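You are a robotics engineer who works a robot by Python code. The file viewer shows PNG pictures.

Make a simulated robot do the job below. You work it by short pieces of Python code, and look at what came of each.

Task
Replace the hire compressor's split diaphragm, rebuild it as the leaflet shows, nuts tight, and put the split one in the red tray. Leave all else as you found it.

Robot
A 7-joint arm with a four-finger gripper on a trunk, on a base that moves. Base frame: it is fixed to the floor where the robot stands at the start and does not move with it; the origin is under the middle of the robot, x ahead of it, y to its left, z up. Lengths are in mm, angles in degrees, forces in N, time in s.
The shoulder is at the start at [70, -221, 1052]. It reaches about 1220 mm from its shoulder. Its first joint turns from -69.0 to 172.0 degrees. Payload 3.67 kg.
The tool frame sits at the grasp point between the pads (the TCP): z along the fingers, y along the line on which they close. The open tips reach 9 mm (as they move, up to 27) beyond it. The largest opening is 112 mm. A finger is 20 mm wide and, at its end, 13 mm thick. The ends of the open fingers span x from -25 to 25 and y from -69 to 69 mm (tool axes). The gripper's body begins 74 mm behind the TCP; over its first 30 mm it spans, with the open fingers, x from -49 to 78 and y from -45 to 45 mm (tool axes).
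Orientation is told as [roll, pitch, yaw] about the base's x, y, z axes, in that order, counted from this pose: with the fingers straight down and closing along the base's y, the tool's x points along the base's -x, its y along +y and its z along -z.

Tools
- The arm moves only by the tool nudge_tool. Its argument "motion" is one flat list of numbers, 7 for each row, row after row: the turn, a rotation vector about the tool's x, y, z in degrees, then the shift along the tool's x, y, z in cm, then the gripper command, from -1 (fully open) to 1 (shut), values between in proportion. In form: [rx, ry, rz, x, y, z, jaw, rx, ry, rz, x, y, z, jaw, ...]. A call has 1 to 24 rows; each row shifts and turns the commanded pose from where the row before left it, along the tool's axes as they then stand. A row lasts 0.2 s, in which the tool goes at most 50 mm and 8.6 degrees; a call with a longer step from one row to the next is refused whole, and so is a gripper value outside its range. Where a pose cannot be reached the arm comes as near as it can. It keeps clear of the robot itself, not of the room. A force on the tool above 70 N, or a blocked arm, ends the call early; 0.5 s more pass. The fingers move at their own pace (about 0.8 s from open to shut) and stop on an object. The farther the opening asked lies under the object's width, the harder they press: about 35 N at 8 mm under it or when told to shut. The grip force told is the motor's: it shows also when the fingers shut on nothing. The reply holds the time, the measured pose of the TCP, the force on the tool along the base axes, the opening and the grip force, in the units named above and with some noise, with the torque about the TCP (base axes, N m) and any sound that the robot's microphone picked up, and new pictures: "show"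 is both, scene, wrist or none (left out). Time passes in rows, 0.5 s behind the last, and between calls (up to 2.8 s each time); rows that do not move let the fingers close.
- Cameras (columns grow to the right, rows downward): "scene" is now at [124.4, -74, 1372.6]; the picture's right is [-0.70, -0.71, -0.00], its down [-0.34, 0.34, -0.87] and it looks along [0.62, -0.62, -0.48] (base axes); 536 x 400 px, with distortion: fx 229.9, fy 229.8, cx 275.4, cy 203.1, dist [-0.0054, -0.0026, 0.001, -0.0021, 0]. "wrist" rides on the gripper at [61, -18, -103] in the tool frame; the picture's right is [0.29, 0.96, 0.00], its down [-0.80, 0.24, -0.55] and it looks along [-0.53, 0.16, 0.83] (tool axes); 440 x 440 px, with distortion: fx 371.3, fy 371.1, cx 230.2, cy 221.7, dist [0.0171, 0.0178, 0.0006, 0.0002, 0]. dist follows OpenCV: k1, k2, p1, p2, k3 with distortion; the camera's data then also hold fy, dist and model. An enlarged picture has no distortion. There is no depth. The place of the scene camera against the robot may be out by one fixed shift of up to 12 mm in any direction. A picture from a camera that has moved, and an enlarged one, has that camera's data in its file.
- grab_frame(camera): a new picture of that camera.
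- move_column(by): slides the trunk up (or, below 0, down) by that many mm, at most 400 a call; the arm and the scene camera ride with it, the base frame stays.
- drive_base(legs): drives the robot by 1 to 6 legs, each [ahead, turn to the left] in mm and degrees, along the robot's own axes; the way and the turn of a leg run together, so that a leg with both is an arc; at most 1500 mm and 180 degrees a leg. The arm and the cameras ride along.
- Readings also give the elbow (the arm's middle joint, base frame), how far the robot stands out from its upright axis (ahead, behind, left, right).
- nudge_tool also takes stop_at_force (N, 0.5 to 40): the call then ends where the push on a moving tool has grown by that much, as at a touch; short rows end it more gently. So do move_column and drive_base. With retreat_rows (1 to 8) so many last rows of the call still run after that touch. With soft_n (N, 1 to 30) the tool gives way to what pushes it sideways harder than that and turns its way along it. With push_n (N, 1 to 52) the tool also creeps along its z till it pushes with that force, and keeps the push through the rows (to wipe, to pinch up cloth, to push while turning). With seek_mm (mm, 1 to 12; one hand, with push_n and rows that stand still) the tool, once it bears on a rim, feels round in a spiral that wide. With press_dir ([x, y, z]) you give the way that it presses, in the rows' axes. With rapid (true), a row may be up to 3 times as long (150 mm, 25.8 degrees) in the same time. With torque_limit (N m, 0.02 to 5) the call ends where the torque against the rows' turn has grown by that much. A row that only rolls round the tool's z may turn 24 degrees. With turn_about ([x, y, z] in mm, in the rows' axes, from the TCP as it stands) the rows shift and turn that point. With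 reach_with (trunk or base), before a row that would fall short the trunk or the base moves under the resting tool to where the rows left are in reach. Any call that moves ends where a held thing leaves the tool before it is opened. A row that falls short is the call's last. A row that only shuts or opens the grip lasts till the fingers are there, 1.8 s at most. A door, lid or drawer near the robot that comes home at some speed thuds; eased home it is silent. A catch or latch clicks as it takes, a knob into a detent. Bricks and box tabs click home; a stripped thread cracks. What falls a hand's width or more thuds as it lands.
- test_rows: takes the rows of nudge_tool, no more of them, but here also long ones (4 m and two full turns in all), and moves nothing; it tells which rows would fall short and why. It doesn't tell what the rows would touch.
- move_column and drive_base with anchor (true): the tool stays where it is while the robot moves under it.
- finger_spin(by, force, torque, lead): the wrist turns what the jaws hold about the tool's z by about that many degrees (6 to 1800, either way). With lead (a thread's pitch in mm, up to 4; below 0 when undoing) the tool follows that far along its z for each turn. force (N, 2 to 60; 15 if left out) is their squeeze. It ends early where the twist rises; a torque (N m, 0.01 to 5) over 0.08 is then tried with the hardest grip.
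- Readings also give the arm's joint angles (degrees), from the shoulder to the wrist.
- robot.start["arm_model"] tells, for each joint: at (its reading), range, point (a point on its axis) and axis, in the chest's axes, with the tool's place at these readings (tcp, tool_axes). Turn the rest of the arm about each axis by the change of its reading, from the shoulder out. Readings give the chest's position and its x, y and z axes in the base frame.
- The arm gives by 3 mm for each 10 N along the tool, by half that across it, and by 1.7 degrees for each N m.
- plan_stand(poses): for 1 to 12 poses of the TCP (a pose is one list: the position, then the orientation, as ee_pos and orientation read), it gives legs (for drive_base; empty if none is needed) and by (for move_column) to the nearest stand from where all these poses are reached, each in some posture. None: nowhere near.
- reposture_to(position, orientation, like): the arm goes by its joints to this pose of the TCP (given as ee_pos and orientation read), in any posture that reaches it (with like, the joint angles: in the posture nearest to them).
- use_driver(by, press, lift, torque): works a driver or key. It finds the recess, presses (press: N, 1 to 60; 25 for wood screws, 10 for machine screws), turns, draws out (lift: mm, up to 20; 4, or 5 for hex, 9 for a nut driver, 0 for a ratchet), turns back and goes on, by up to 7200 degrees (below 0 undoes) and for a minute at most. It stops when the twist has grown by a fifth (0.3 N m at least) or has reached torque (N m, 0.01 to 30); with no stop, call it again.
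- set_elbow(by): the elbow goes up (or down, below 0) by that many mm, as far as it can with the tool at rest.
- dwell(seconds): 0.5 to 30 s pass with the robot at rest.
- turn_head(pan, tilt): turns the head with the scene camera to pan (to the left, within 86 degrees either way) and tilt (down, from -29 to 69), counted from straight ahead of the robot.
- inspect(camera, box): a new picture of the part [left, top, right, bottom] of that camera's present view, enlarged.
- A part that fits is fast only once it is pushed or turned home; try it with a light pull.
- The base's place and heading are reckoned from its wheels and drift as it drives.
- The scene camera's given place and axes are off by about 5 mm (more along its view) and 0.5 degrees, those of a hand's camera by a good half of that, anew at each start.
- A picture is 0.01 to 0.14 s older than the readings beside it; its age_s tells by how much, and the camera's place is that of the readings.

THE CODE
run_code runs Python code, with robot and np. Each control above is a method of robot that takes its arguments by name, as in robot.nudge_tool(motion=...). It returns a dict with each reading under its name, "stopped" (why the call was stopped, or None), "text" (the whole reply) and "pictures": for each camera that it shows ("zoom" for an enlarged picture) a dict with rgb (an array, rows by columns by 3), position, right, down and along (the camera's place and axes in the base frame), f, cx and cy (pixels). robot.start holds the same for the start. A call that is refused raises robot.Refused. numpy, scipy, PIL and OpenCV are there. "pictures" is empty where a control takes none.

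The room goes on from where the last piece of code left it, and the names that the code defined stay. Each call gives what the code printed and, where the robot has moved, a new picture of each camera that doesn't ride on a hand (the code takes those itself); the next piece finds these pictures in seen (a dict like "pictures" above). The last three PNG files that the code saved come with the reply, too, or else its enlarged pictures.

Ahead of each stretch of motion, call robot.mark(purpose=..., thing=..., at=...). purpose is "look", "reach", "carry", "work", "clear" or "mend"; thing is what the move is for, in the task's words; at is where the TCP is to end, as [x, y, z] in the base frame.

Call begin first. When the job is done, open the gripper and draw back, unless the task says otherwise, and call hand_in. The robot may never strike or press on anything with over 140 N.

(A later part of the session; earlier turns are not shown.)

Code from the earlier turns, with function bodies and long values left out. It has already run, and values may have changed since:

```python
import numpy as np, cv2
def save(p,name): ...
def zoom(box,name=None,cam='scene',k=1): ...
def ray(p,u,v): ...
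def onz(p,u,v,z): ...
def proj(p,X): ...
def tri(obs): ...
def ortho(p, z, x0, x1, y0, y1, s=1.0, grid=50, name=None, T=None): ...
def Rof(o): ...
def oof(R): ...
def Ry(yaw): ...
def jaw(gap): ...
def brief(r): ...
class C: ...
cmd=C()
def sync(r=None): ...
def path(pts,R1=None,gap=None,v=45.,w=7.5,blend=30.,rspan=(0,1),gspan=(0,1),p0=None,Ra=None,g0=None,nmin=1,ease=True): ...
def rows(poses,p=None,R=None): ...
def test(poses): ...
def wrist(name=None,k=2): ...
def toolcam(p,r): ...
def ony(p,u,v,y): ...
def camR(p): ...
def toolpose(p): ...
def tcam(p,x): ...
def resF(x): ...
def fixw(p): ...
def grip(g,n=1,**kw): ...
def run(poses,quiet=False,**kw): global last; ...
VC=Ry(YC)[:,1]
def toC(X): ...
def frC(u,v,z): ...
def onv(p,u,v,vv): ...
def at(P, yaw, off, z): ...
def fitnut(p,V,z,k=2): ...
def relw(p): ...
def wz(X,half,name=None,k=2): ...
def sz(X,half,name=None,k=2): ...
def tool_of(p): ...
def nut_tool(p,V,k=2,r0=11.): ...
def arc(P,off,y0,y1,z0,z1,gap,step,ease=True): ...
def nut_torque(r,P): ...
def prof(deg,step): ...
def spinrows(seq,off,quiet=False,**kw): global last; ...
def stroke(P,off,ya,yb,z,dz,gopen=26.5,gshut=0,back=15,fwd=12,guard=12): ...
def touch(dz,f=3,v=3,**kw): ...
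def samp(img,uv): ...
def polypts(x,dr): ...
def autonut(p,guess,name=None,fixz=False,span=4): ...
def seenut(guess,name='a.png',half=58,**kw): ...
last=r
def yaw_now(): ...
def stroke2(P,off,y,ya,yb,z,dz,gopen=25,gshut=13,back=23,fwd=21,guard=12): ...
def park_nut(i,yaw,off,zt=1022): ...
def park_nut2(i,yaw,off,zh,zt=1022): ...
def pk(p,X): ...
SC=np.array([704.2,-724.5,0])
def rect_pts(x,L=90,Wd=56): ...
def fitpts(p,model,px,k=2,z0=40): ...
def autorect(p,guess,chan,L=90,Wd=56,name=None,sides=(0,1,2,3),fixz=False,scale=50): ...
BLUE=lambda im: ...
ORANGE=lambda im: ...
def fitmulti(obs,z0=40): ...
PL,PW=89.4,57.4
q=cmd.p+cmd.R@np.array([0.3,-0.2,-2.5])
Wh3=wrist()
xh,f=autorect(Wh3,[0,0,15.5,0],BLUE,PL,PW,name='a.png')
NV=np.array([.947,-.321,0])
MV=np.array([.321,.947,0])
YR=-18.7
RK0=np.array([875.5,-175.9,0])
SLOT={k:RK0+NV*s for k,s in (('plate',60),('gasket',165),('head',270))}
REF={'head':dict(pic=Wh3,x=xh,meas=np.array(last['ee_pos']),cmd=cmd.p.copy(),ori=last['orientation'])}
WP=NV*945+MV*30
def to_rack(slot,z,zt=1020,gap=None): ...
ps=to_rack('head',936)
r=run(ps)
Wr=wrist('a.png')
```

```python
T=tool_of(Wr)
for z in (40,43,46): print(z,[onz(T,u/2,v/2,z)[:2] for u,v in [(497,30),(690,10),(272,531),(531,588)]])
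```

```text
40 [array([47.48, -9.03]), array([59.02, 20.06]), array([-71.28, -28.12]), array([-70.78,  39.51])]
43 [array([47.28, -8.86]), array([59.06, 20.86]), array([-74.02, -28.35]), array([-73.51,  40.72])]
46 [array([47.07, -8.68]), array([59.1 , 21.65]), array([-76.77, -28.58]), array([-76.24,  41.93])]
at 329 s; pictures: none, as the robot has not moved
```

```python
q=cmd.p+cmd.R@np.array([0,6,7])
r=run(path([q],v=5,ease=False)+path([q+[0,0,-14]],p0=q,v=3,ease=False),stop_at_force=3)
assert r['stopped']
for k in SLOT: SLOT[k]=SLOT[k]+MV*6
RACK={'head':dict(cmd=cmd.p.copy(),meas=np.array(r['ee_pos']))}
robot.mark(purpose='clear',thing='the blue head',at=list(cmd.p+[0,0,40]))
r=grip(70)
Wr2=wrist(); xr,f=autorect(Wr2,[0.9,0,16.9,0],BLUE,PL,PW,name='a.png'); print(xr,f); RACK['head']['x']=xr
```

```text
t 331.2 pos [1135.2, -259.1, 921.1] ori [0.1, 0.0, -18.9] F [0.3, -0.4, 0.0] T [0.03, -0.04, 0.0] gap 57.7 gf 28.2 stop stopped in row 7: the force on the tool changed by as much as was asked; the commanded pose now lies on the row's line, as far along as the tool got
    joint angles: [118.6, 6.4, 46.7, 67.4, -45.7, -70.2, 44.1]
    joints allow a turn about the tool's z of: [150.0, -220.0]
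    stopped in row 7: the force on the tool changed by as much as was asked; the commanded pose now lies on the row's line, as far along as the tool got
    cmd [1133.11 -256.89  921.1 ] meas-cmd [ 2.09 -2.21  0.  ] [ 0.09 -0.03 -0.2 ] 7 rows
t 331.9 pos [1136.3, -258.2, 919.9] ori [0.2, 0.0, -18.9] F [0.6, 0.6, 0.2] T [-0.03, -0.05, 0.02] gap 69.6 gf 0.0 stop None
    mean force: [0.01, -0.32, -0.41]
    joint angles: [118.6, 6.4, 46.7, 67.5, -45.7, -70.1, 44.2]
    joints allow a turn about the tool's z of: [150.0, -220.0]
    cmd [1133.11 -256.89  921.1 ] meas-cmd [ 3.19 -1.31 -1.2 ] [ 0.19 -0.06 -0.2 ] 1 rows
[-0.33 -0.23 17.41  0.06] 0.66
at 332 s; pictures: scene, a.png
```

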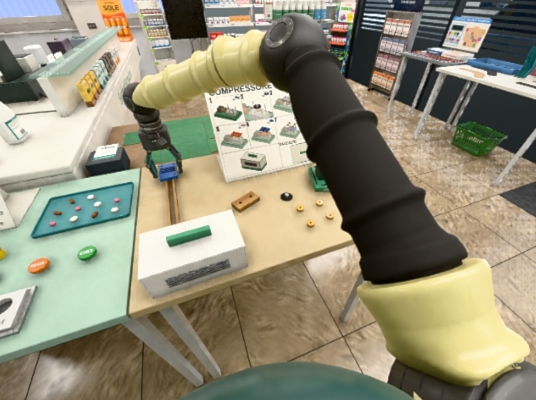

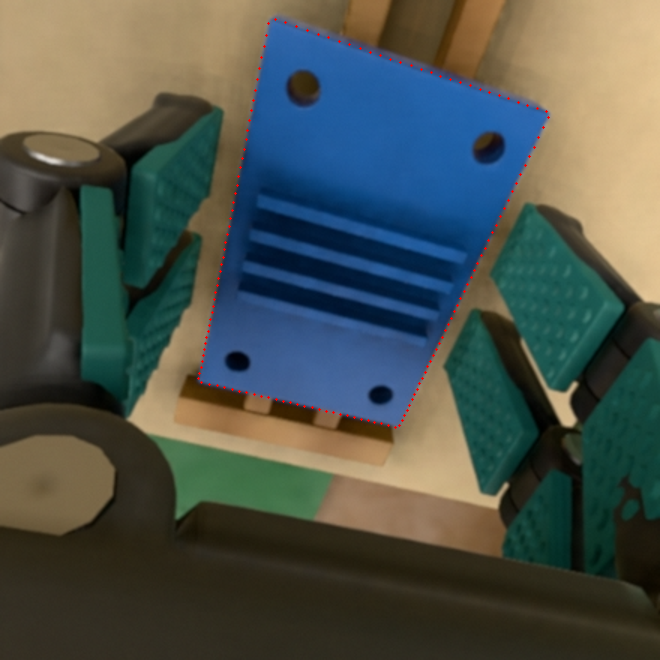

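```python
ST=REF['head']['cmd'].copy(); ST[2]=0; YS=55.2
def from_rack(slot,z,gap=None,zt=1022,yaw=None,dest=None):
    D=ST if dest is None else dest
    pts=[cmd.p+[0,0,55 if slot!='plate' else 80]]; bl=[35]
    if slot!='plate': pts+=[WP+[0,0,zt-10]]; bl+=[110]
    pts+=[np.array([D[0],D[1],zt+6]),np.array([D[0],D[1],z])]; bl+=[18]
    return path(pts,Ry(YS if yaw is None else yaw),gap=gap,blend=bl,rspan=(.15,.9))
robot.mark(purpose='reach',thing='the orange gasket',at=list(ST+[0,0,973]))
ps=from_rack('head',982,gap=66); print(len(ps))
r=run(ps)
Wg=wrist(); xg,f=autorect(Wg,[0,0,30,0],ORANGE,PL,PW,name='a.png'); print(xg,f)
```

```text
20
t 337.0 pos [704.0, -724.1, 980.6] ori [0.2, -0.2, 54.7] F [-0.3, 0.0, 0.7] T [-0.04, -0.01, -0.01] gap 66.5 gf 0.1 stop None
    joint angles: [151.5, 74.6, 35.8, 108.1, -75.0, -91.7, -44.5]
    joints allow a turn about the tool's z of: [220.0, -120.0]
    cmd [ 702.92 -726.17  982.  ] meas-cmd [ 1.08  2.07 -1.4 ] [ 0.28  0.05 -0.5 ] 20 rows
[ 1.67 -0.22 31.31 -0.23] 0.77
at 337 s; pictures: scene, a.png
```

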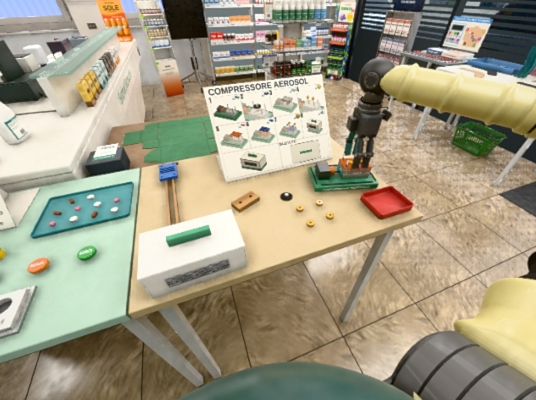

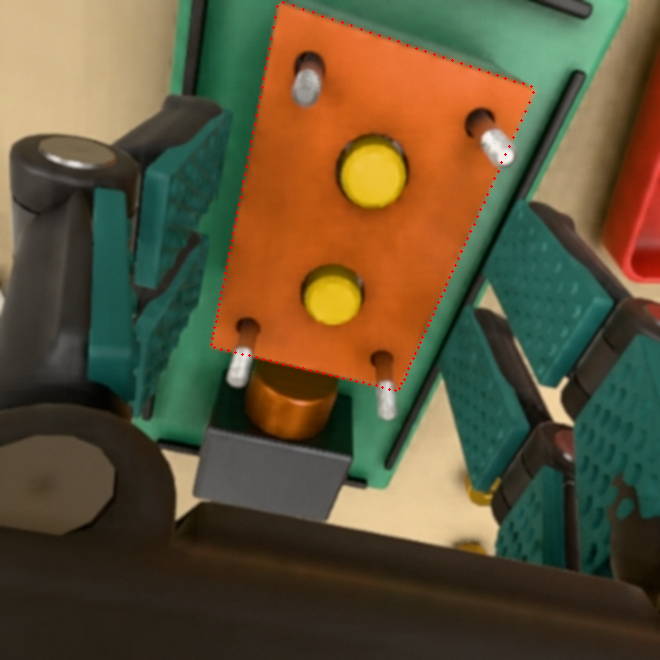

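```python
q=cmd.p+cmd.R@np.array([1.0,-0.2,8.6])
r=run(path([q],Ry(55.5),gap=62,v=4))
Wg2=wrist(); xg,f=autorect(Wg2,[0.5,0,22,0],ORANGE,PL,PW,name='a.png'); print(xg,f)
zg=sz(SC+[0,0,948]+VC*20,13,'b.png');
T=tool_of(Wg2)
```

```text
t 338.0 pos [703.5, -725.0, 972.3] ori [0.3, -0.3, 55.1] F [0.5, -0.3, -0.6] T [0.02, -0.04, -0.01] gap 61.9 gf 0.0 stop None
    joint angles: [149.9, 75.3, 36.9, 108.2, -75.8, -91.6, -44.9]
    joints allow a turn about the tool's z of: [220.0, -120.0]
    cmd [ 702.51 -727.1   973.4 ] meas-cmd [ 0.99  2.1  -1.1 ] [ 0.42  0.08 -0.4 ] 4 rows
[-0.15  0.66 23.39  0.17] 0.74
at 338 s; pictures: scene, a.png, b.png
```

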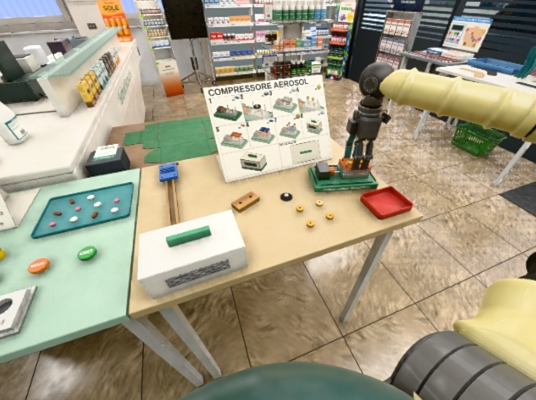

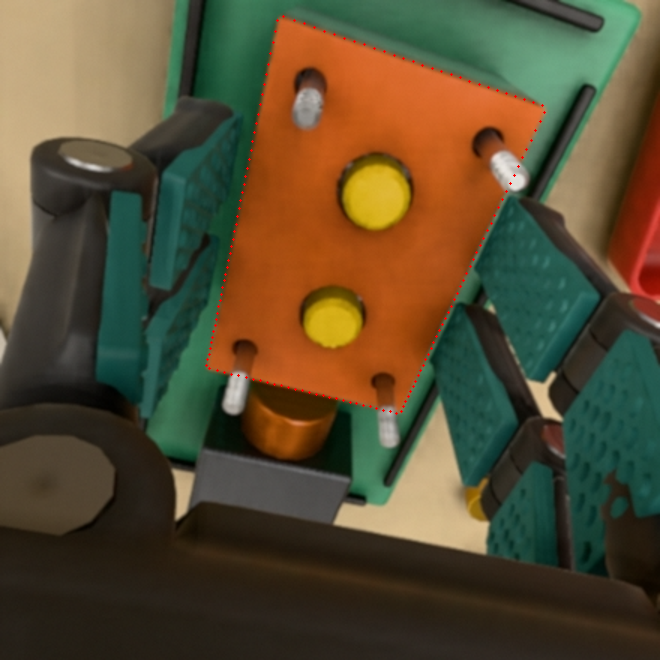

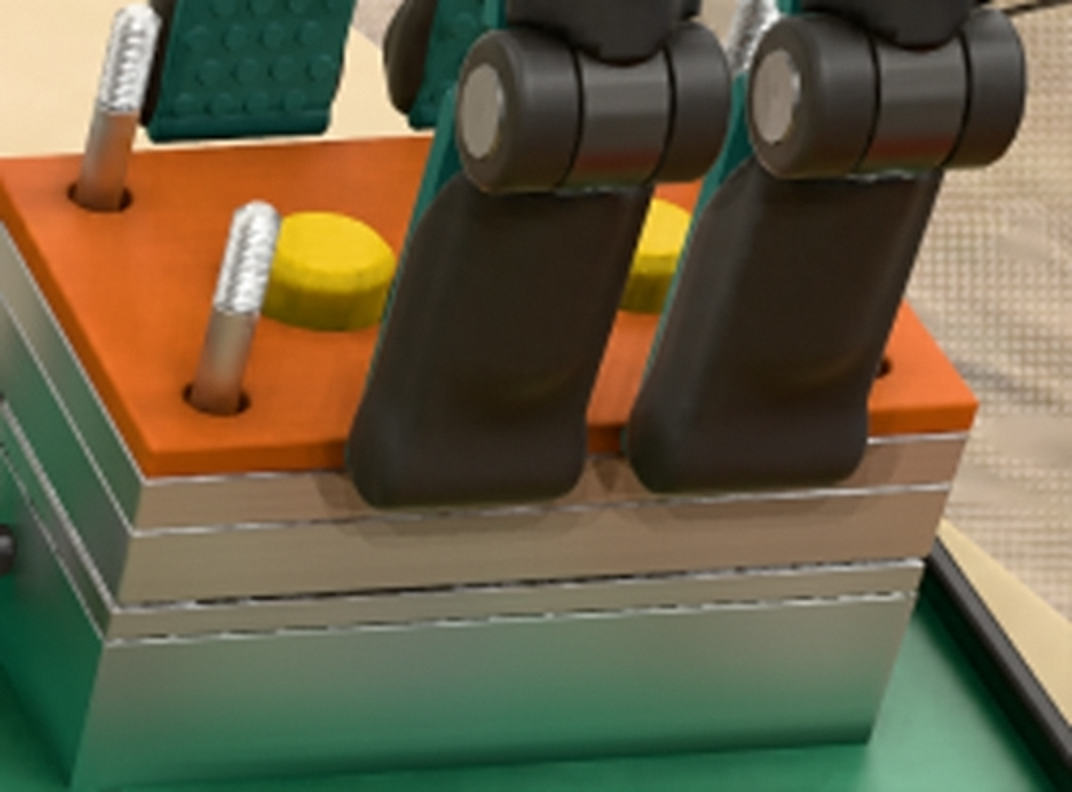

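```python
q=cmd.p+cmd.R@np.array([0,0.5,2.2])
r=run([(q,cmd.R,62),(q,cmd.R,62),(q,cmd.R,52),(q,cmd.R,52),(q,cmd.R,52)])
Wg3=wrist(); xg,f=autorect(Wg3,[0,0,21,0],ORANGE,PL,PW); print(xg,f)
zg=sz(SC+[0,0,948]+VC*20,13,'b.png');
```

```text
t 339.3 pos [703.7, -725.4, 970.6] ori [0.3, -0.3, 55.1] F [-1.6, -0.5, 0.7] T [0.0, 0.0, 0.01] gap 58.1 gf 20.8 stop None
    mean force: [-0.25, -0.21, -0.23]
    joint angles: [149.9, 75.5, 36.8, 108.3, -75.8, -91.5, -44.9]
    joints allow a turn about the tool's z of: [220.0, -120.0]
    cmd [ 702.1  -726.82  971.2 ] meas-cmd [ 1.6   1.42 -0.6 ] [ 0.42  0.08 -0.4 ] 5 rows
[-0.24 -0.35 21.07  0.17] 0.72
at 339 s; pictures: scene, b.png
```

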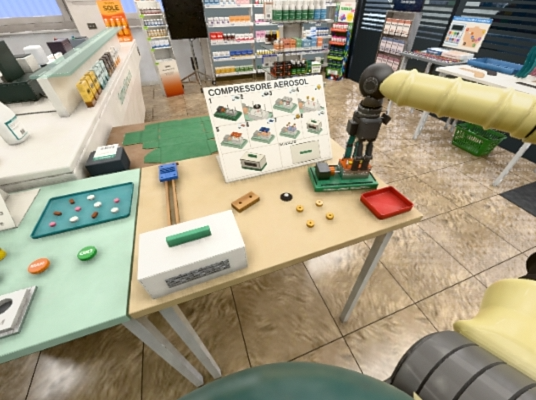

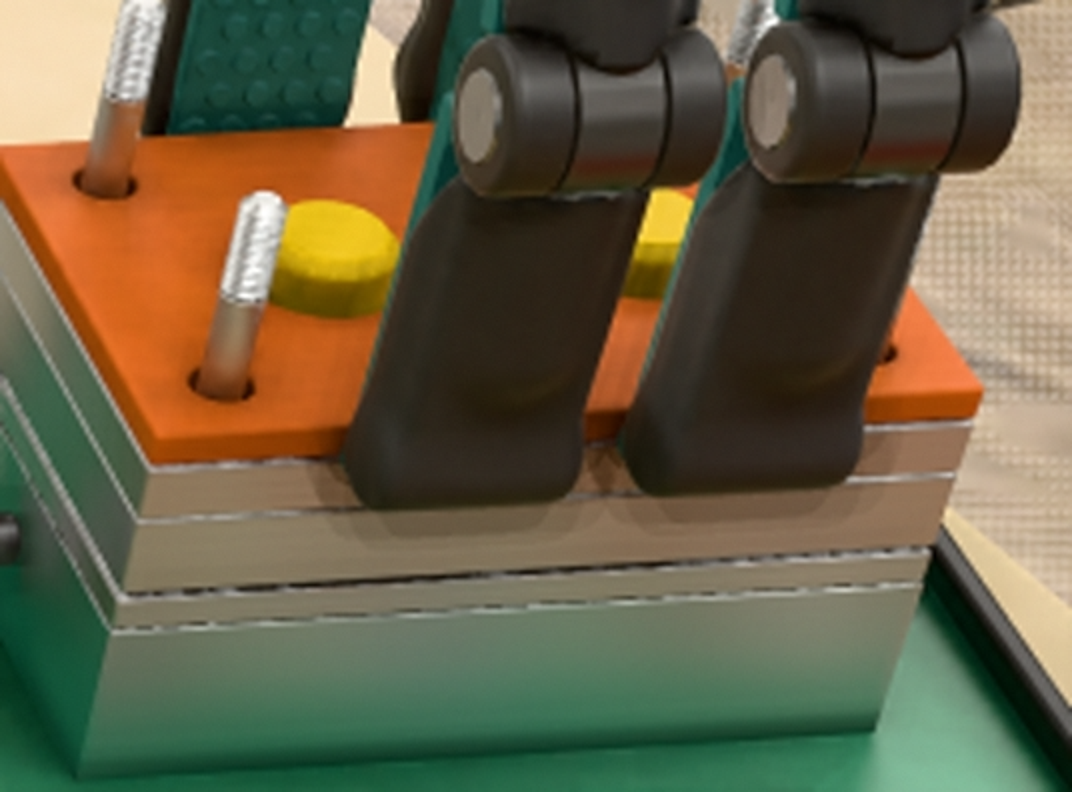

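```python
REF['gasket']=dict(pic=Wg3,x=xg,meas=np.array(last['ee_pos']),cmd=cmd.p.copy(),ori=last['orientation'])
robot.mark(purpose='carry',thing='the orange gasket, to the rack',at=list(SLOT['gasket']+[0,0,917]))
r=run(path([cmd.p+[0,0,8]],v=3),stop_at_force=8)
sz(SC+[0,0,950]+VC*20,18,'b.png',k=1); print(autorect(wrist(),[0,0,21,0],ORANGE,PL,PW))
```

```text
t 340.6 pos [703.0, -725.1, 977.1] ori [0.2, -0.4, 55.0] F [-0.6, -0.1, 0.0] T [-0.01, 0.02, 0.01] gap 58.1 gf 20.9 stop None
    joint angles: [150.4, 75.4, 36.9, 108.3, -75.6, -92.0, -44.8]
    joints allow a turn about the tool's z of: [220.0, -120.0]
    cmd [ 702.1  -726.82  979.2 ] meas-cmd [ 0.9   1.72 -2.1 ] [ 0.44 -0.06 -0.5 ] 5 rows
(array([-0.33, -0.33, 21.05,  0.16]), np.float64(0.73))
at 341 s; pictures: scene, b.png
```

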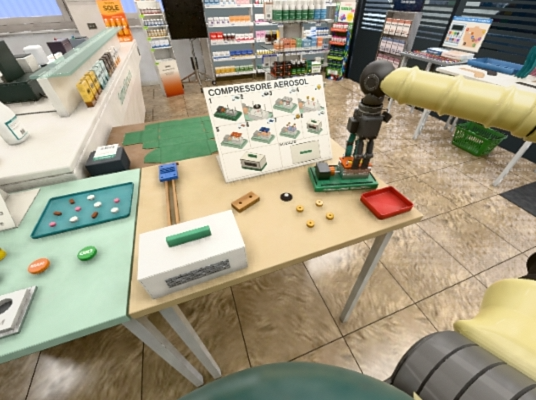

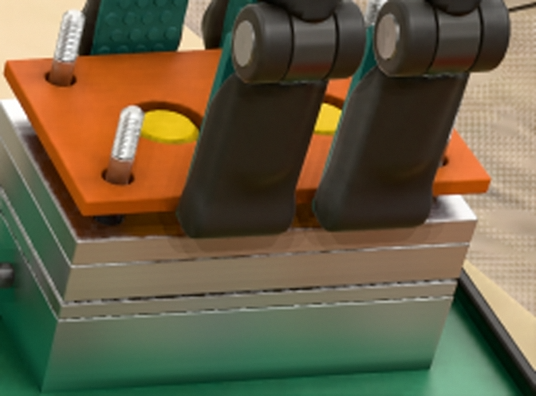

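```python
r=run(path([cmd.p+[0,0,28]],v=5),stop_at_force=6); assert not r['stopped']
r=run(to_rack('gasket',925))
print(autorect(wrist(),[0,0,21,0],ORANGE,PL,PW))
r=touch(14,f=2.5); assert r['stopped']
RACK['gasket']=dict(cmd=cmd.p.copy(),meas=np.array(r['ee_pos']))
robot.mark(purpose='clear',thing='the orange gasket',at=list(cmd.p+[0,0,40]))
r=grip(70)
xr,f=autorect(wrist(),[0,0,21,0],ORANGE,PL,PW,name='a.png'); print(xr,f); RACK['gasket']['x']=xr
```

```text
t 342.4 pos [703.5, -726.7, 1004.0] ori [0.2, -0.4, 55.1] F [0.0, 0.2, -1.2] T [0.03, 0.02, 0.0] gap 58.1 gf 21.5 stop None
    joint angles: [151.9, 74.3, 37.5, 107.1, -73.9, -93.8, -45.2]
    joints allow a turn about the tool's z of: [220.0, -120.0]
    cmd [ 702.1  -726.82 1007.2 ] meas-cmd [ 1.4   0.12 -3.2 ] [ 0.44 -0.06 -0.4 ] 8 rows
t 346.8 pos [1035.4, -222.3, 922.4] ori [0.2, 0.1, -18.8] F [-0.5, 0.2, -0.4] T [-0.02, -0.03, 0.0] gap 58.1 gf 20.6 stop None
    joint angles: [125.8, 10.8, 47.1, 87.2, -47.9, -63.6, 54.7]
    joints allow a turn about the tool's z of: [150.0, -240.0]
    cmd [1033.68 -223.18  925.  ] meas-cmd [ 1.72  0.88 -2.6 ] [ 0.22  0.03 -0.1 ] 17 rows
(array([-0.43, -0.32, 21.24,  0.14]), np.float64(0.63))
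t 348.3 pos [1036.1, -224.8, 916.9] ori [0.2, 0.0, -18.8] F [-0.2, 0.3, 1.3] T [-0.04, -0.06, 0.01] gap 58.1 gf 21.1 stop stopped in row 5: the force on the tool changed by as much as was asked; the commanded pose now lies on the row's line, as far along as the tool got
    joint angles: [125.6, 10.6, 46.5, 87.3, -48.0, -62.8, 54.7]
    joints allow a turn about the tool's z of: [150.0, -240.0]
    stopped in row 5: the force on the tool changed by as much as was asked; the commanded pose now lies on the row's line, as far along as the tool got
    cmd [1033.68 -223.18  916.9 ] meas-cmd [ 2.42 -1.62  0.  ] [ 0.19 -0.06 -0.1 ] 5 rows
t 348.9 pos [1036.2, -225.1, 916.6] ori [0.3, 0.0, -18.8] F [0.4, -0.2, -0.7] T [0.01, 0.01, 0.02] gap 69.6 gf 0.1 stop None
    mean force: [0.41, 0.09, 0.63]
    joint angles: [125.6, 10.7, 46.5, 87.4, -48.0, -62.8, 54.7]
    joints allow a turn about the tool's z of: [150.0, -240.0]
    cmd [1033.68 -223.18  916.9 ] meas-cmd [ 2.52 -1.92 -0.3 ] [ 0.28 -0.1  -0.1 ] 1 rows
[-0.32 -0.07 21.21  0.07] 0.61
at 349 s; pictures: scene, a.png
```

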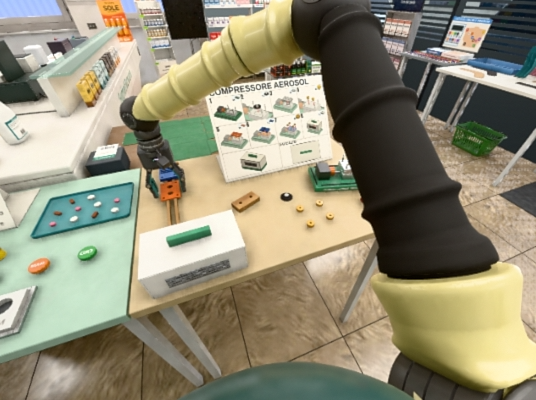

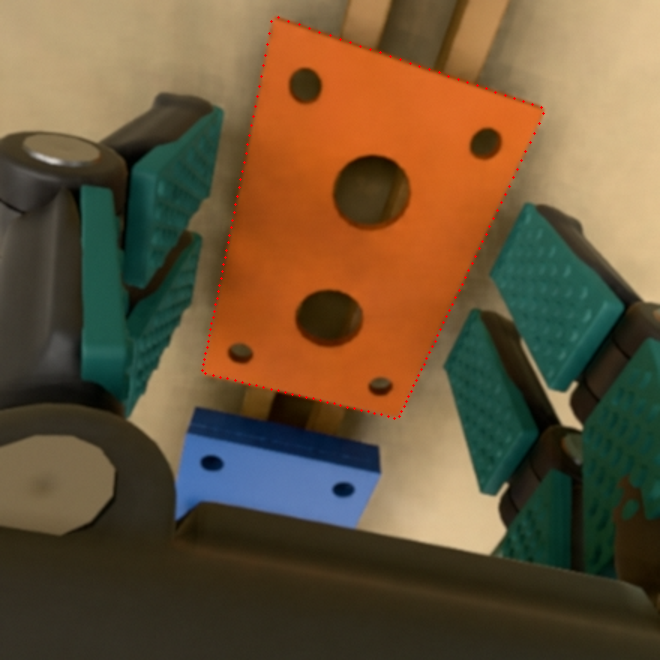

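```python
Wgr=wrist(); T=tool_of(Wgr)
h=[onz(T,u/1.5,v/1.5,21.2) for u,v in [(372,192),(329,317),(305,85),(485,143),(240,352),(380,385),(333,192),(411,192)]]; print(np.array(h)[:,:2].ravel())
T=tool_of(Wg2)
for z in (16,18,20): print(z,[onz(T,u/1.5,v/1.5,z)[:2] for u,v in [(377,197),(333,320)]],np.linalg.norm(onz(T,342/1.5,197/1.5,z)-onz(T,412/1.5,197/1.5,z)))
zb=zoom([222,184,272,221],'a.png',k=2)
zoom([282,92,322,122],'b.png',k=2);
```

```text
[ 17.3    0.15 -17.38  -0.04  34.43 -19.77  34.43  19.81 -35.07 -19.91 -34.81  19.73  14.76  -8.22  19.84   8.52]
16 [array([18.26,  0.79]), array([-14.75,   0.41])] 15.103664693909822
18 [array([17.6,  1.1]), array([-15.98,   0.71])] 15.363099830905862
20 [array([16.93,  1.41]), array([-17.22,   1.01])] 15.622534967901906
at 349 s; pictures: a.png, b.png
```

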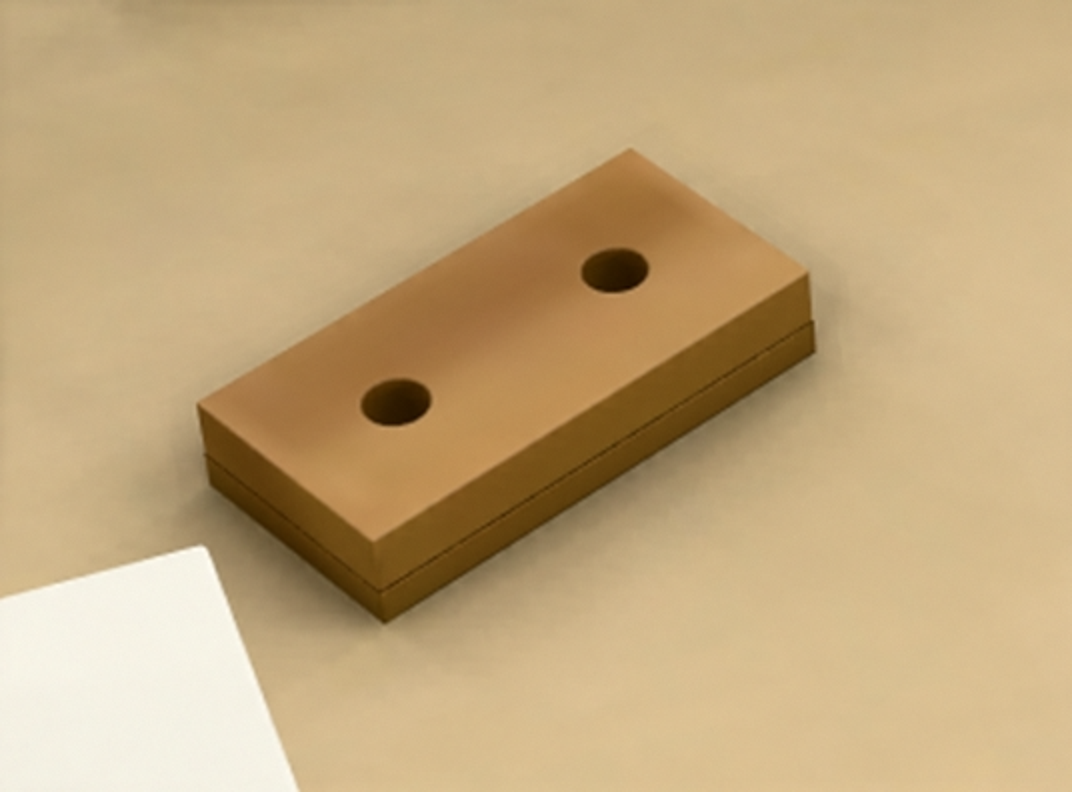

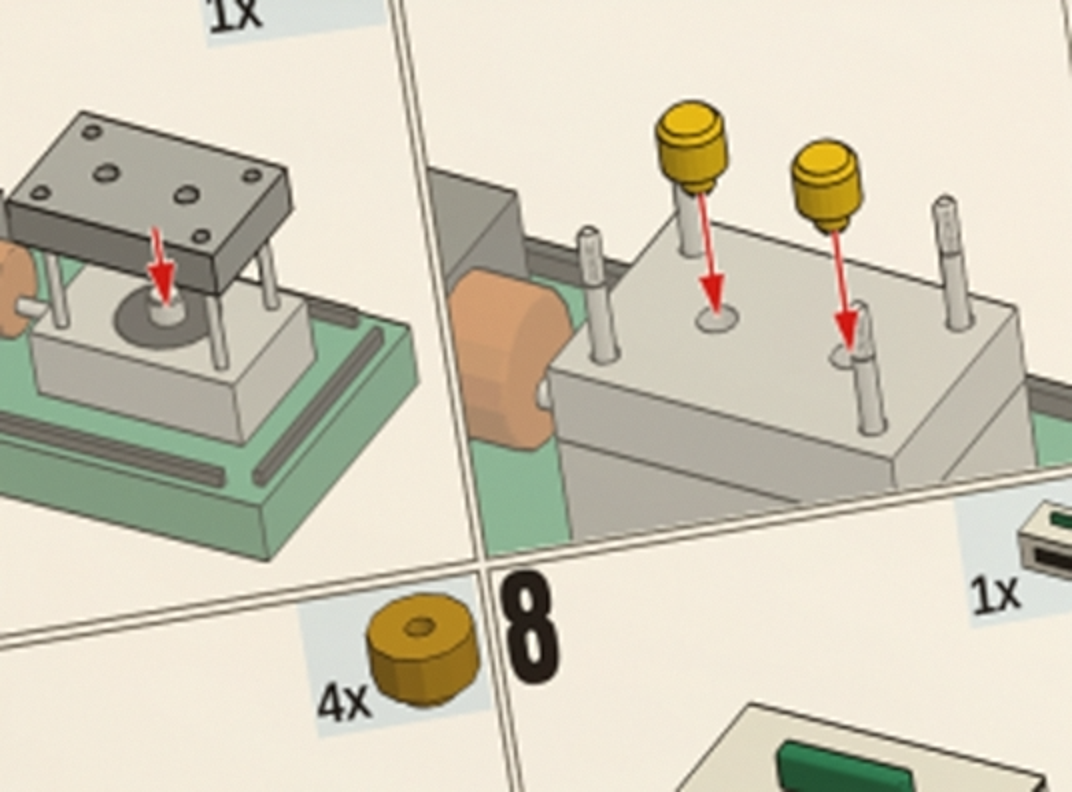

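```python
f0=onz(zb,385/2,625/2,883); print(f0)
for z in (895,897,899,901):
    a,b=[onz(zb,u/2,v/2,z) for u,v in [(396,402),(615,270)]]
    c=[onz(zb,u/2,v/2,z) for u,v in [(376,541),(809,272),(631,148),(197,405)]]
    print(z,c[0][:2],a,b,np.linalg.norm(a-b).round(1),np.degrees(np.arctan2(*(a-b)[[1,0]])).round(1),[np.linalg.norm(c[i]-c[i-1]).round(1) for i in range(4)],np.linalg.norm(onz(zb,361/2,402/2,z)-onz(zb,431/2,402/2,z)).round(1))
```

```text
[ 813.95 -343.89  883.  ]
895 [ 817.23 -346.11] [ 838.91 -363.89  895.  ] [ 842.24 -403.71  895.  ] 39.9 94.8 [np.float64(39.2), np.float64(78.8), np.float64(39.5), np.float64(79.6)] 9.7
897 [ 815.34 -345.1 ] [ 836.92 -362.8   897.  ] [ 840.23 -402.44  897.  ] 39.8 94.8 [np.float64(39.1), np.float64(78.5), np.float64(39.3), np.float64(79.3)] 9.7
899 [ 813.44 -344.08] [ 834.93 -361.71  899.  ] [ 838.23 -401.17  899.  ] 39.6 94.8 [np.float64(38.9), np.float64(78.1), np.float64(39.2), np.float64(78.9)] 9.7
901 [ 811.55 -343.07] [ 832.94 -360.62  901.  ] [ 836.22 -399.91  901.  ] 39.4 94.8 [np.float64(38.7), np.float64(77.8), np.float64(39.0), np.float64(78.6)] 9.6
at 349 s; pictures: none, as the robot has not moved
```

```python
def clear(th,off,obst,g0=16,g1=21):
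    c,s=np.cos(np.radians(th)),np.sin(np.radians(th)); best=99
    for (u,v,rad) in obst:
        x=c*u+s*v+off; y=-s*u+c*v
        dx=max(5-abs(x),abs(x)-25,0); dy=max(g0/2-abs(y),abs(y)-(g1/2+13),0)
        best=min(best,np.hypot(dx,dy)-rad)
    return best
studs=[(-17.5,20,2.5),(-17.5,-20,2.5),(52.5,20,2.5),(52.5,-20,2.5)]
for nm,ob in (('first',studs+[(35,0,8)]),('second',studs)):
    res=sorted([(-round(clear(th,off,ob),1),th,off) for th in range(0,181,2) for off in np.arange(10,21.1,.5)])
    out=[]
    for c_,th,off in res:
        if all(abs(th-o[1])>14 for o in out): out.append((-c_,th,off))
    print(nm,out[:5])
```

```text
first [(np.float64(2.5), 0, np.float64(17.5)), (np.float64(2.5), 90, np.float64(20.0)), (np.float64(2.2), 110, np.float64(12.5)), (np.float64(1.3), 58, np.float64(21.0)), (np.float64(0.6), 40, np.float64(10.0))]
second [(np.float64(7.5), 180, np.float64(17.5)), (np.float64(4.8), 164, np.float64(21.0)), (np.float64(2.5), 0, np.float64(17.5)), (np.float64(2.5), 90, np.float64(20.0)), (np.float64(2.5), 112, np.float64(12.0))]
at 349 s; pictures: none, as the robot has not moved
```

```python
YS=55.5
STK=REF['gasket']['cmd']+Ry(YS)@np.array([-.2,-.2,0]); STK[2]=0   # stack centre, commanded coordinates
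US=Ry(YS)[:,0]; VS=Ry(YS)[:,1]
robot.mark(purpose='reach',thing='the left yellow valve',at=list(STK-35*US+[0,0,976]))
ps=from_rack('gasket',1006,gap=22,dest=STK-35*US,zt=1018)
ps=[(p,R,g if i>3 else 70) for i,(p,R,g) in enumerate(ps)]
r=run(ps)
Wv=wrist('a.png'); sz(SC+[0,0,960],24,'b.png');
```

```text
t 353.1 pos [723.1, -696.9, 1004.3] ori [0.4, 0.0, 55.2] F [0.2, -0.3, -0.1] T [-0.03, 0.05, -0.04] gap 21.7 gf 0.1 stop None
    joint angles: [149.0, 71.2, 39.3, 108.0, -72.4, -91.5, -42.4]
    joints allow a turn about the tool's z of: [310.0, -130.0]
    cmd [ 722.2  -697.92 1006.  ] meas-cmd [ 0.9   1.02 -1.7 ] [ 0.23  0.33 -0.3 ] 17 rows
at 353 s; pictures: scene, a.png, b.png
```

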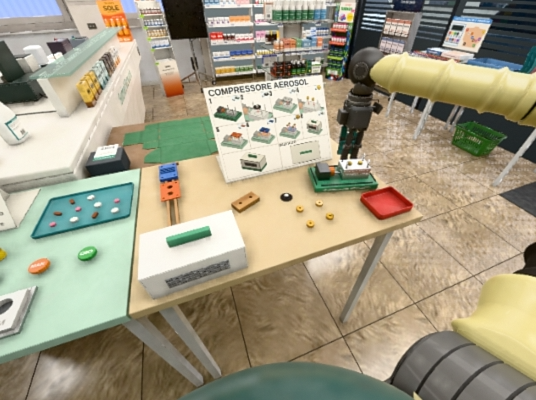

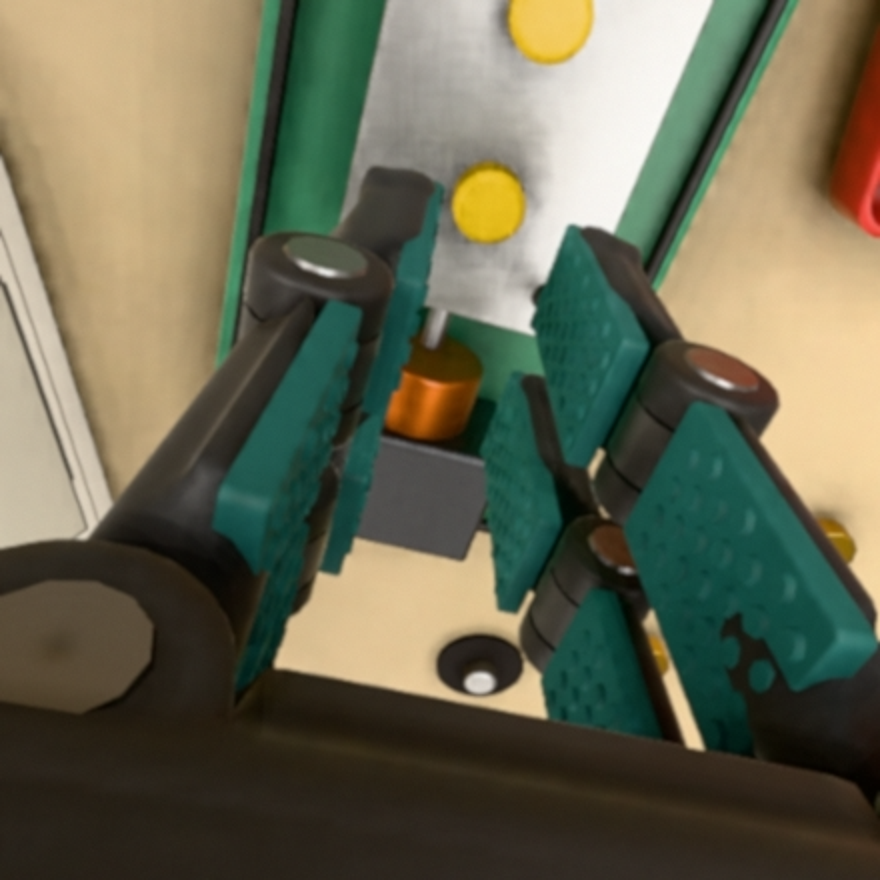

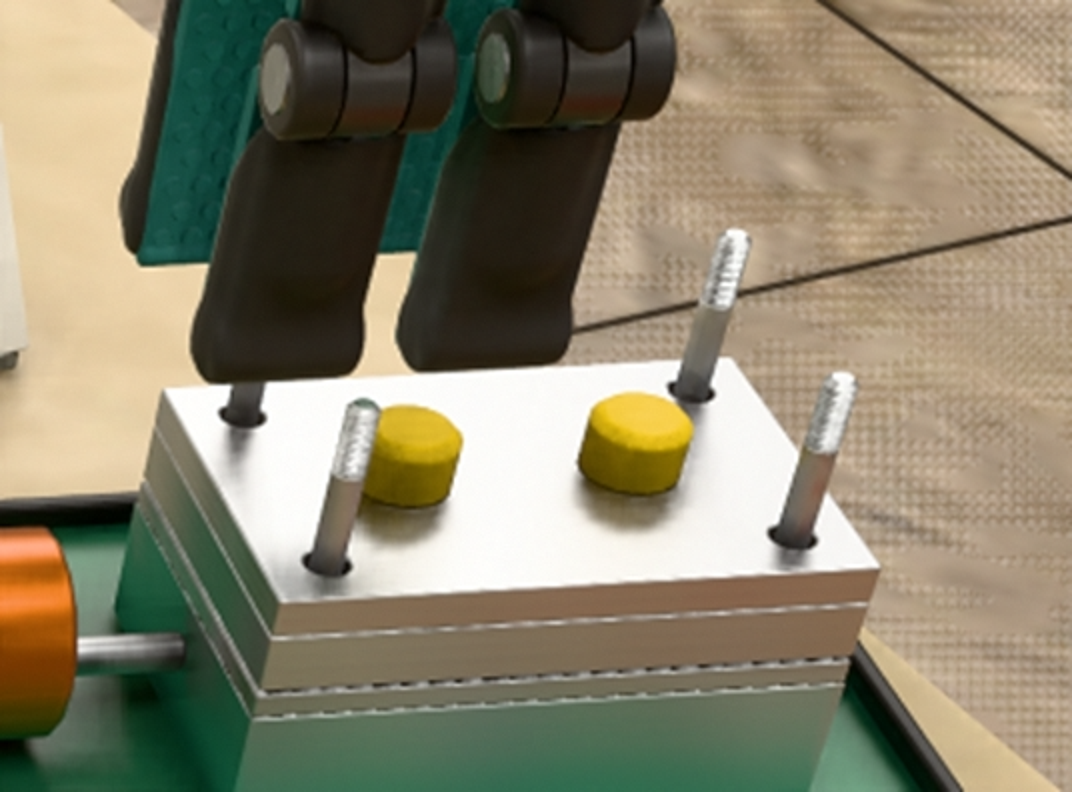

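```python
zv=zoom([170,10,350,190],'a.png',cam='wrist',k=2)
T=tool_of(Wv); zp=21.07+4+(1004.3-970.6)
print(zp,[onz(T,u/2,v/2,zp)[:2] for u,v in [(385,2),(342,212),(712,5),(617,232),(445,311),(528,333)]])
```

```text
58.76999999999993 [array([ 44.46, -29.02]), array([  4.61, -28.91]), array([61.1 , 28.53]), array([17.62, 28.83]), array([-10.75,  -1.62]), array([-10.41,  18.51])]
at 353 s; pictures: a.png
```

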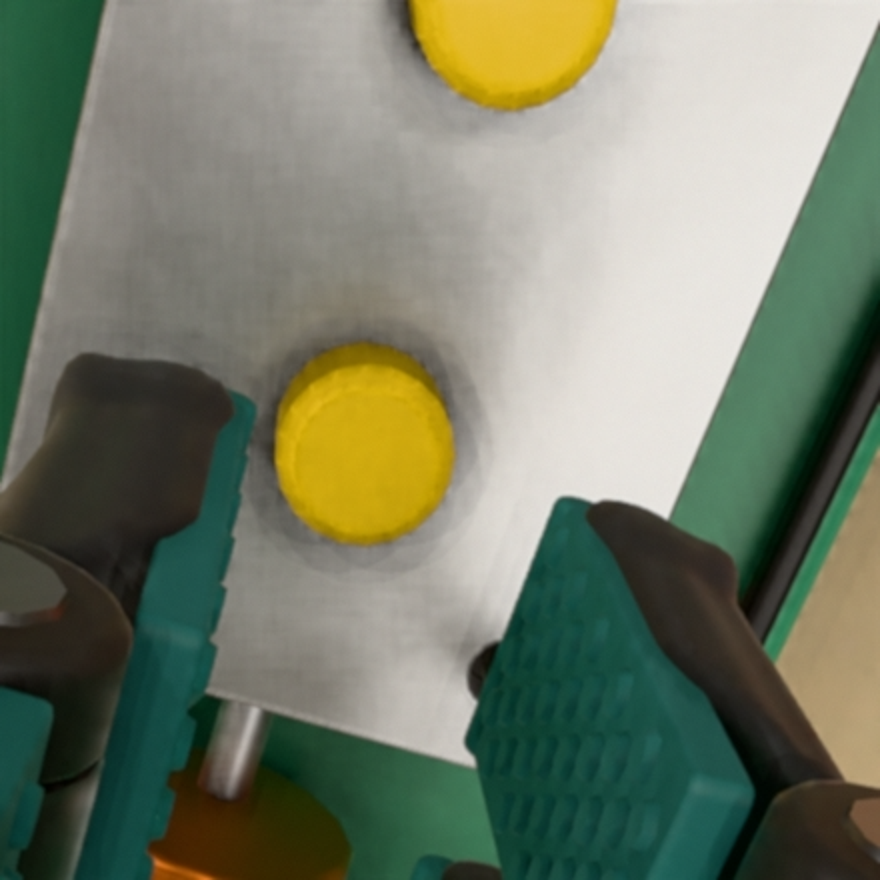

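```python
def circ(p,c,rpx,z,k=2):
    T=tool_of(p); P=np.array([onz(T,(c[0]+rpx*np.cos(a))/k,(c[1]+rpx*np.sin(a))/k,z) for a in np.linspace(0,2*np.pi,12,endpoint=False)])
    m=P.mean(0); return m,np.linalg.norm(P-m,axis=1).mean()
print(circ(zv,(365,454),90,50))
q=cmd.p+cmd.R@np.array([-1.0,0,zp-3.2-26.7])
r=run(path([cmd.p+cmd.R@np.array([-1.0,0,3]),q],v=5,blend=2),stop_at_force=3)
zv2=wz(cmd.p+cmd.R@np.array([17.5,0,21]),60,'a.png'); sz(SC+[0,0,955]-US*25,16,'b.png');
```

```text
(array([16.99, -0.17, 50.  ]), np.float64(7.350691816370113))
t 355.6 pos [723.9, -695.0, 976.0] ori [0.4, 0.0, 55.2] F [-0.6, -0.5, 0.4] T [0.01, 0.0, -0.02] gap 21.7 gf 0.0 stop None
    joint angles: [146.9, 72.1, 39.1, 109.2, -74.2, -89.6, -41.8]
    joints allow a turn about the tool's z of: [310.0, -130.0]
    cmd [ 722.77 -697.1   977.13] meas-cmd [ 1.13  2.1  -1.13] [ 0.23  0.33 -0.3 ] 8 rows
at 356 s; pictures: scene, a.png, b.png
```

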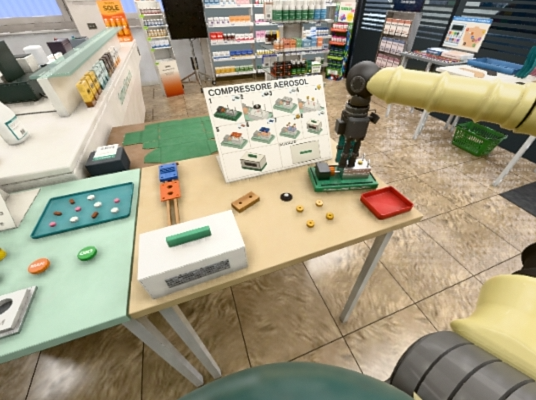

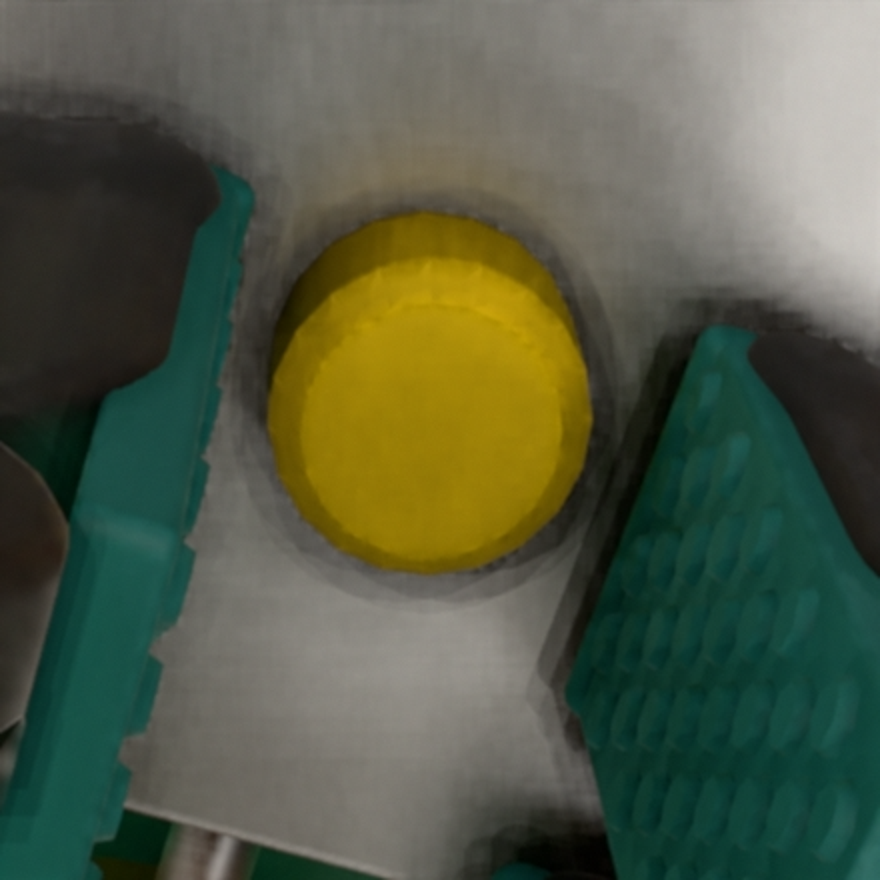

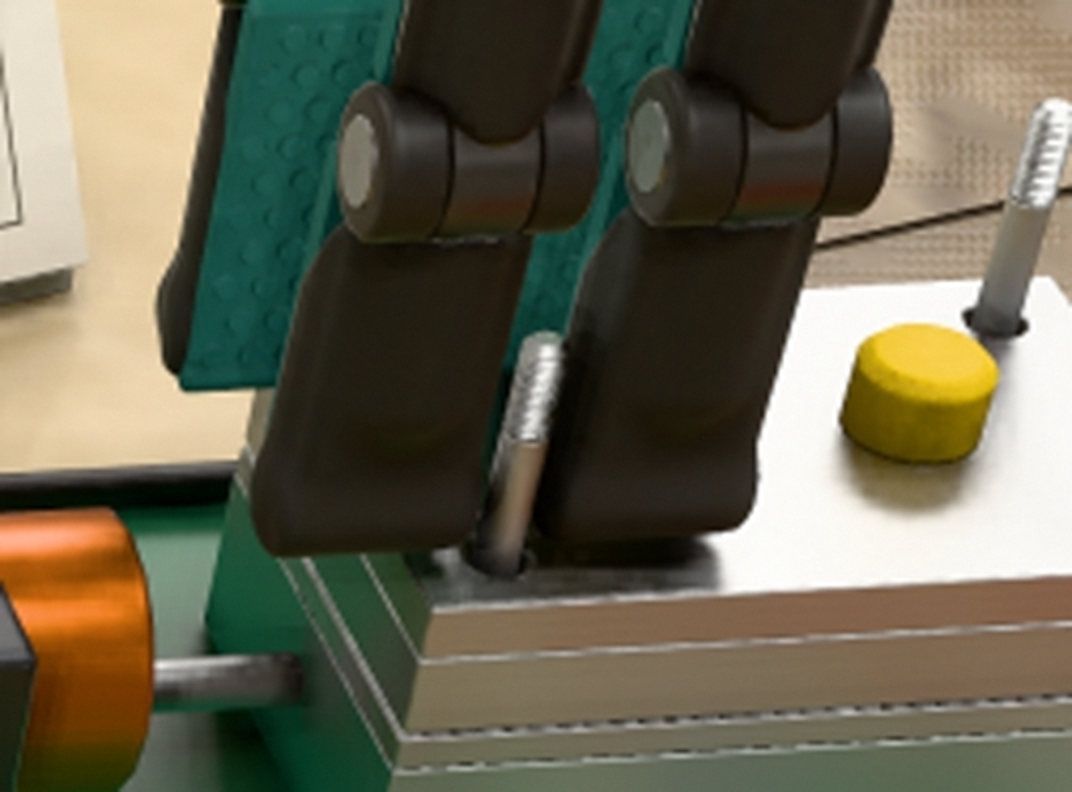

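```python
print(circ(zv2,(431,415),161,21.5), circ(zv2,(432,432),129,20))
r=grip(10.5,3)
zv3=wz(cmd.p+cmd.R@np.array([17.5,0,21]),60,'a.png')
REF['v1']=dict(pic=zv3,meas=np.array(last['ee_pos']),cmd=cmd.p.copy(),full=wrist())
robot.mark(purpose='carry',thing='the left valve, to the wooden holder',at=list(at([838,-401],YS,18,926)[0]))
r=run(path([cmd.p+[0,0,40]],v=5),stop_at_force=5)
sz(SC+[0,0,965]-US*25,18,'b.png');
```

```text
(array([18.16, -0.62, 21.5 ]), np.float64(7.453091300875216)) (array([17.95, -0.55, 20.  ]), np.float64(5.928542753762326))
t 356.6 pos [723.7, -695.1, 975.9] ori [0.4, -0.1, 55.2] F [0.8, 0.4, 0.2] T [-0.01, -0.01, 0.02] gap 15.0 gf 14.0 stop None
    mean force: [0.09, -0.04, -0.25]
    joint angles: [146.9, 72.1, 39.1, 109.2, -74.1, -89.6, -41.8]
    joints allow a turn about the tool's z of: [310.0, -130.0]
    cmd [ 722.77 -697.1   977.13] meas-cmd [ 0.93  2.   -1.23] [ 0.31  0.27 -0.3 ] 3 rows
t 359.0 pos [723.1, -697.2, 1014.6] ori [0.4, -0.1, 55.2] F [0.0, 0.2, 0.3] T [0.0, 0.01, -0.02] gap 15.0 gf 13.5 stop None
    joint angles: [149.4, 70.8, 39.9, 107.6, -71.7, -92.3, -42.4]
    joints allow a turn about the tool's z of: [300.0, -130.0]
    cmd [ 722.77 -697.1  1017.13] meas-cmd [ 0.33 -0.1  -2.53] [ 0.31  0.27 -0.3 ] 10 rows
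at 359 s; pictures: scene, a.png, b.png
```

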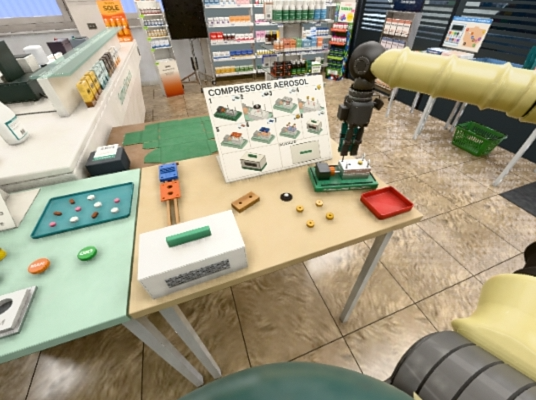

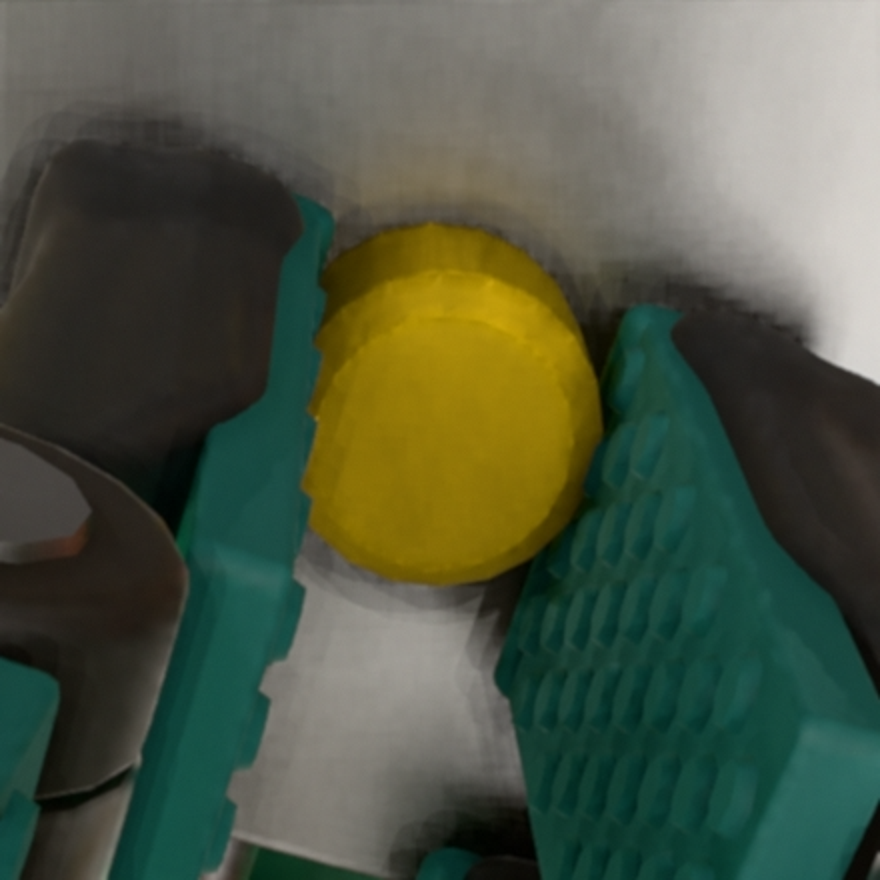

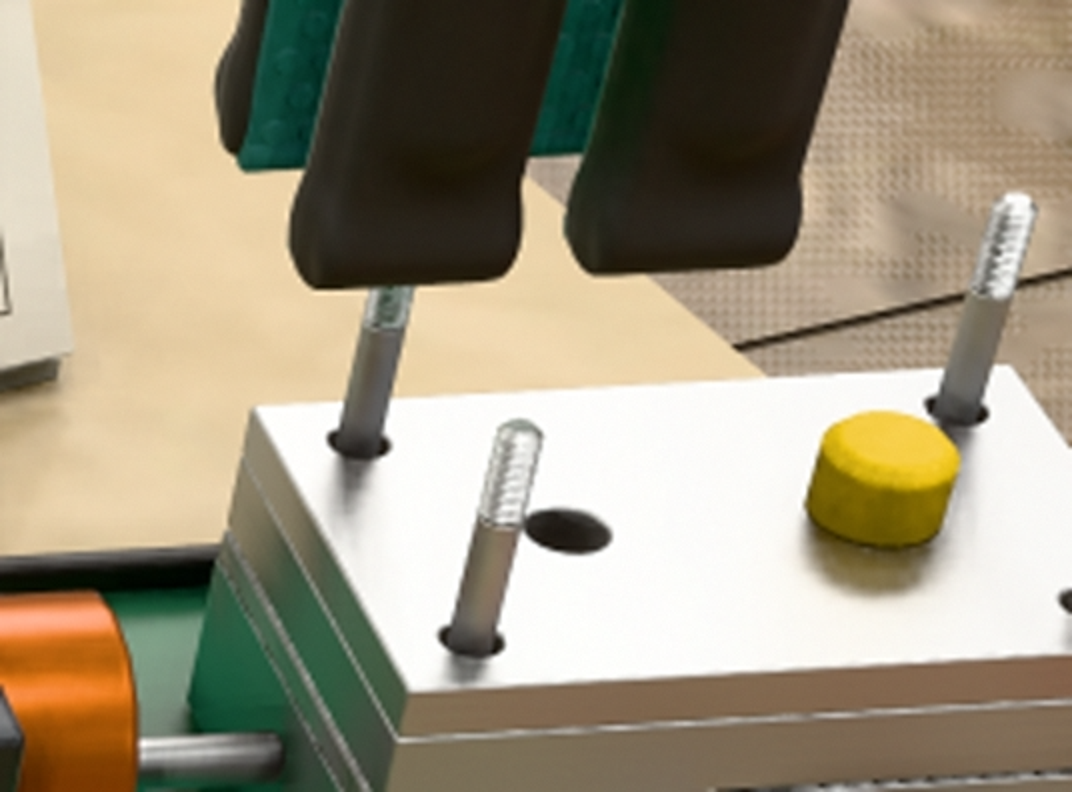

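```python
print(circ(zv3,(441,427),160,21.5))
VOFF=17.8
q,R=at([841,-400.5],YS,VOFF,952)
r=run(path([[q[0]-4,q[1]-10,1005],q],R,blend=45))
zv4=zoom([150,20,370,300],'a.png',cam='wrist',k=2); sz([838,-385,900],24,'b.png');
```

```text
(array([17.76, -0.01, 21.5 ]), np.float64(7.434601599660929))
t 361.6 pos [854.2, -385.6, 951.0] ori [0.4, 0.0, 55.2] F [-1.1, -1.0, 0.1] T [-0.01, 0.01, 0.0] gap 15.0 gf 13.6 stop None
    joint angles: [132.9, 39.8, 49.3, 113.7, -63.1, -69.8, -14.3]
    joints allow a turn about the tool's z of: [250.0, -160.0]
    cmd [ 851.08 -385.83  952.  ] meas-cmd [ 3.12  0.23 -1.  ] [ 0.23  0.33 -0.3 ] 11 rows
at 362 s; pictures: scene, a.png, b.png
```

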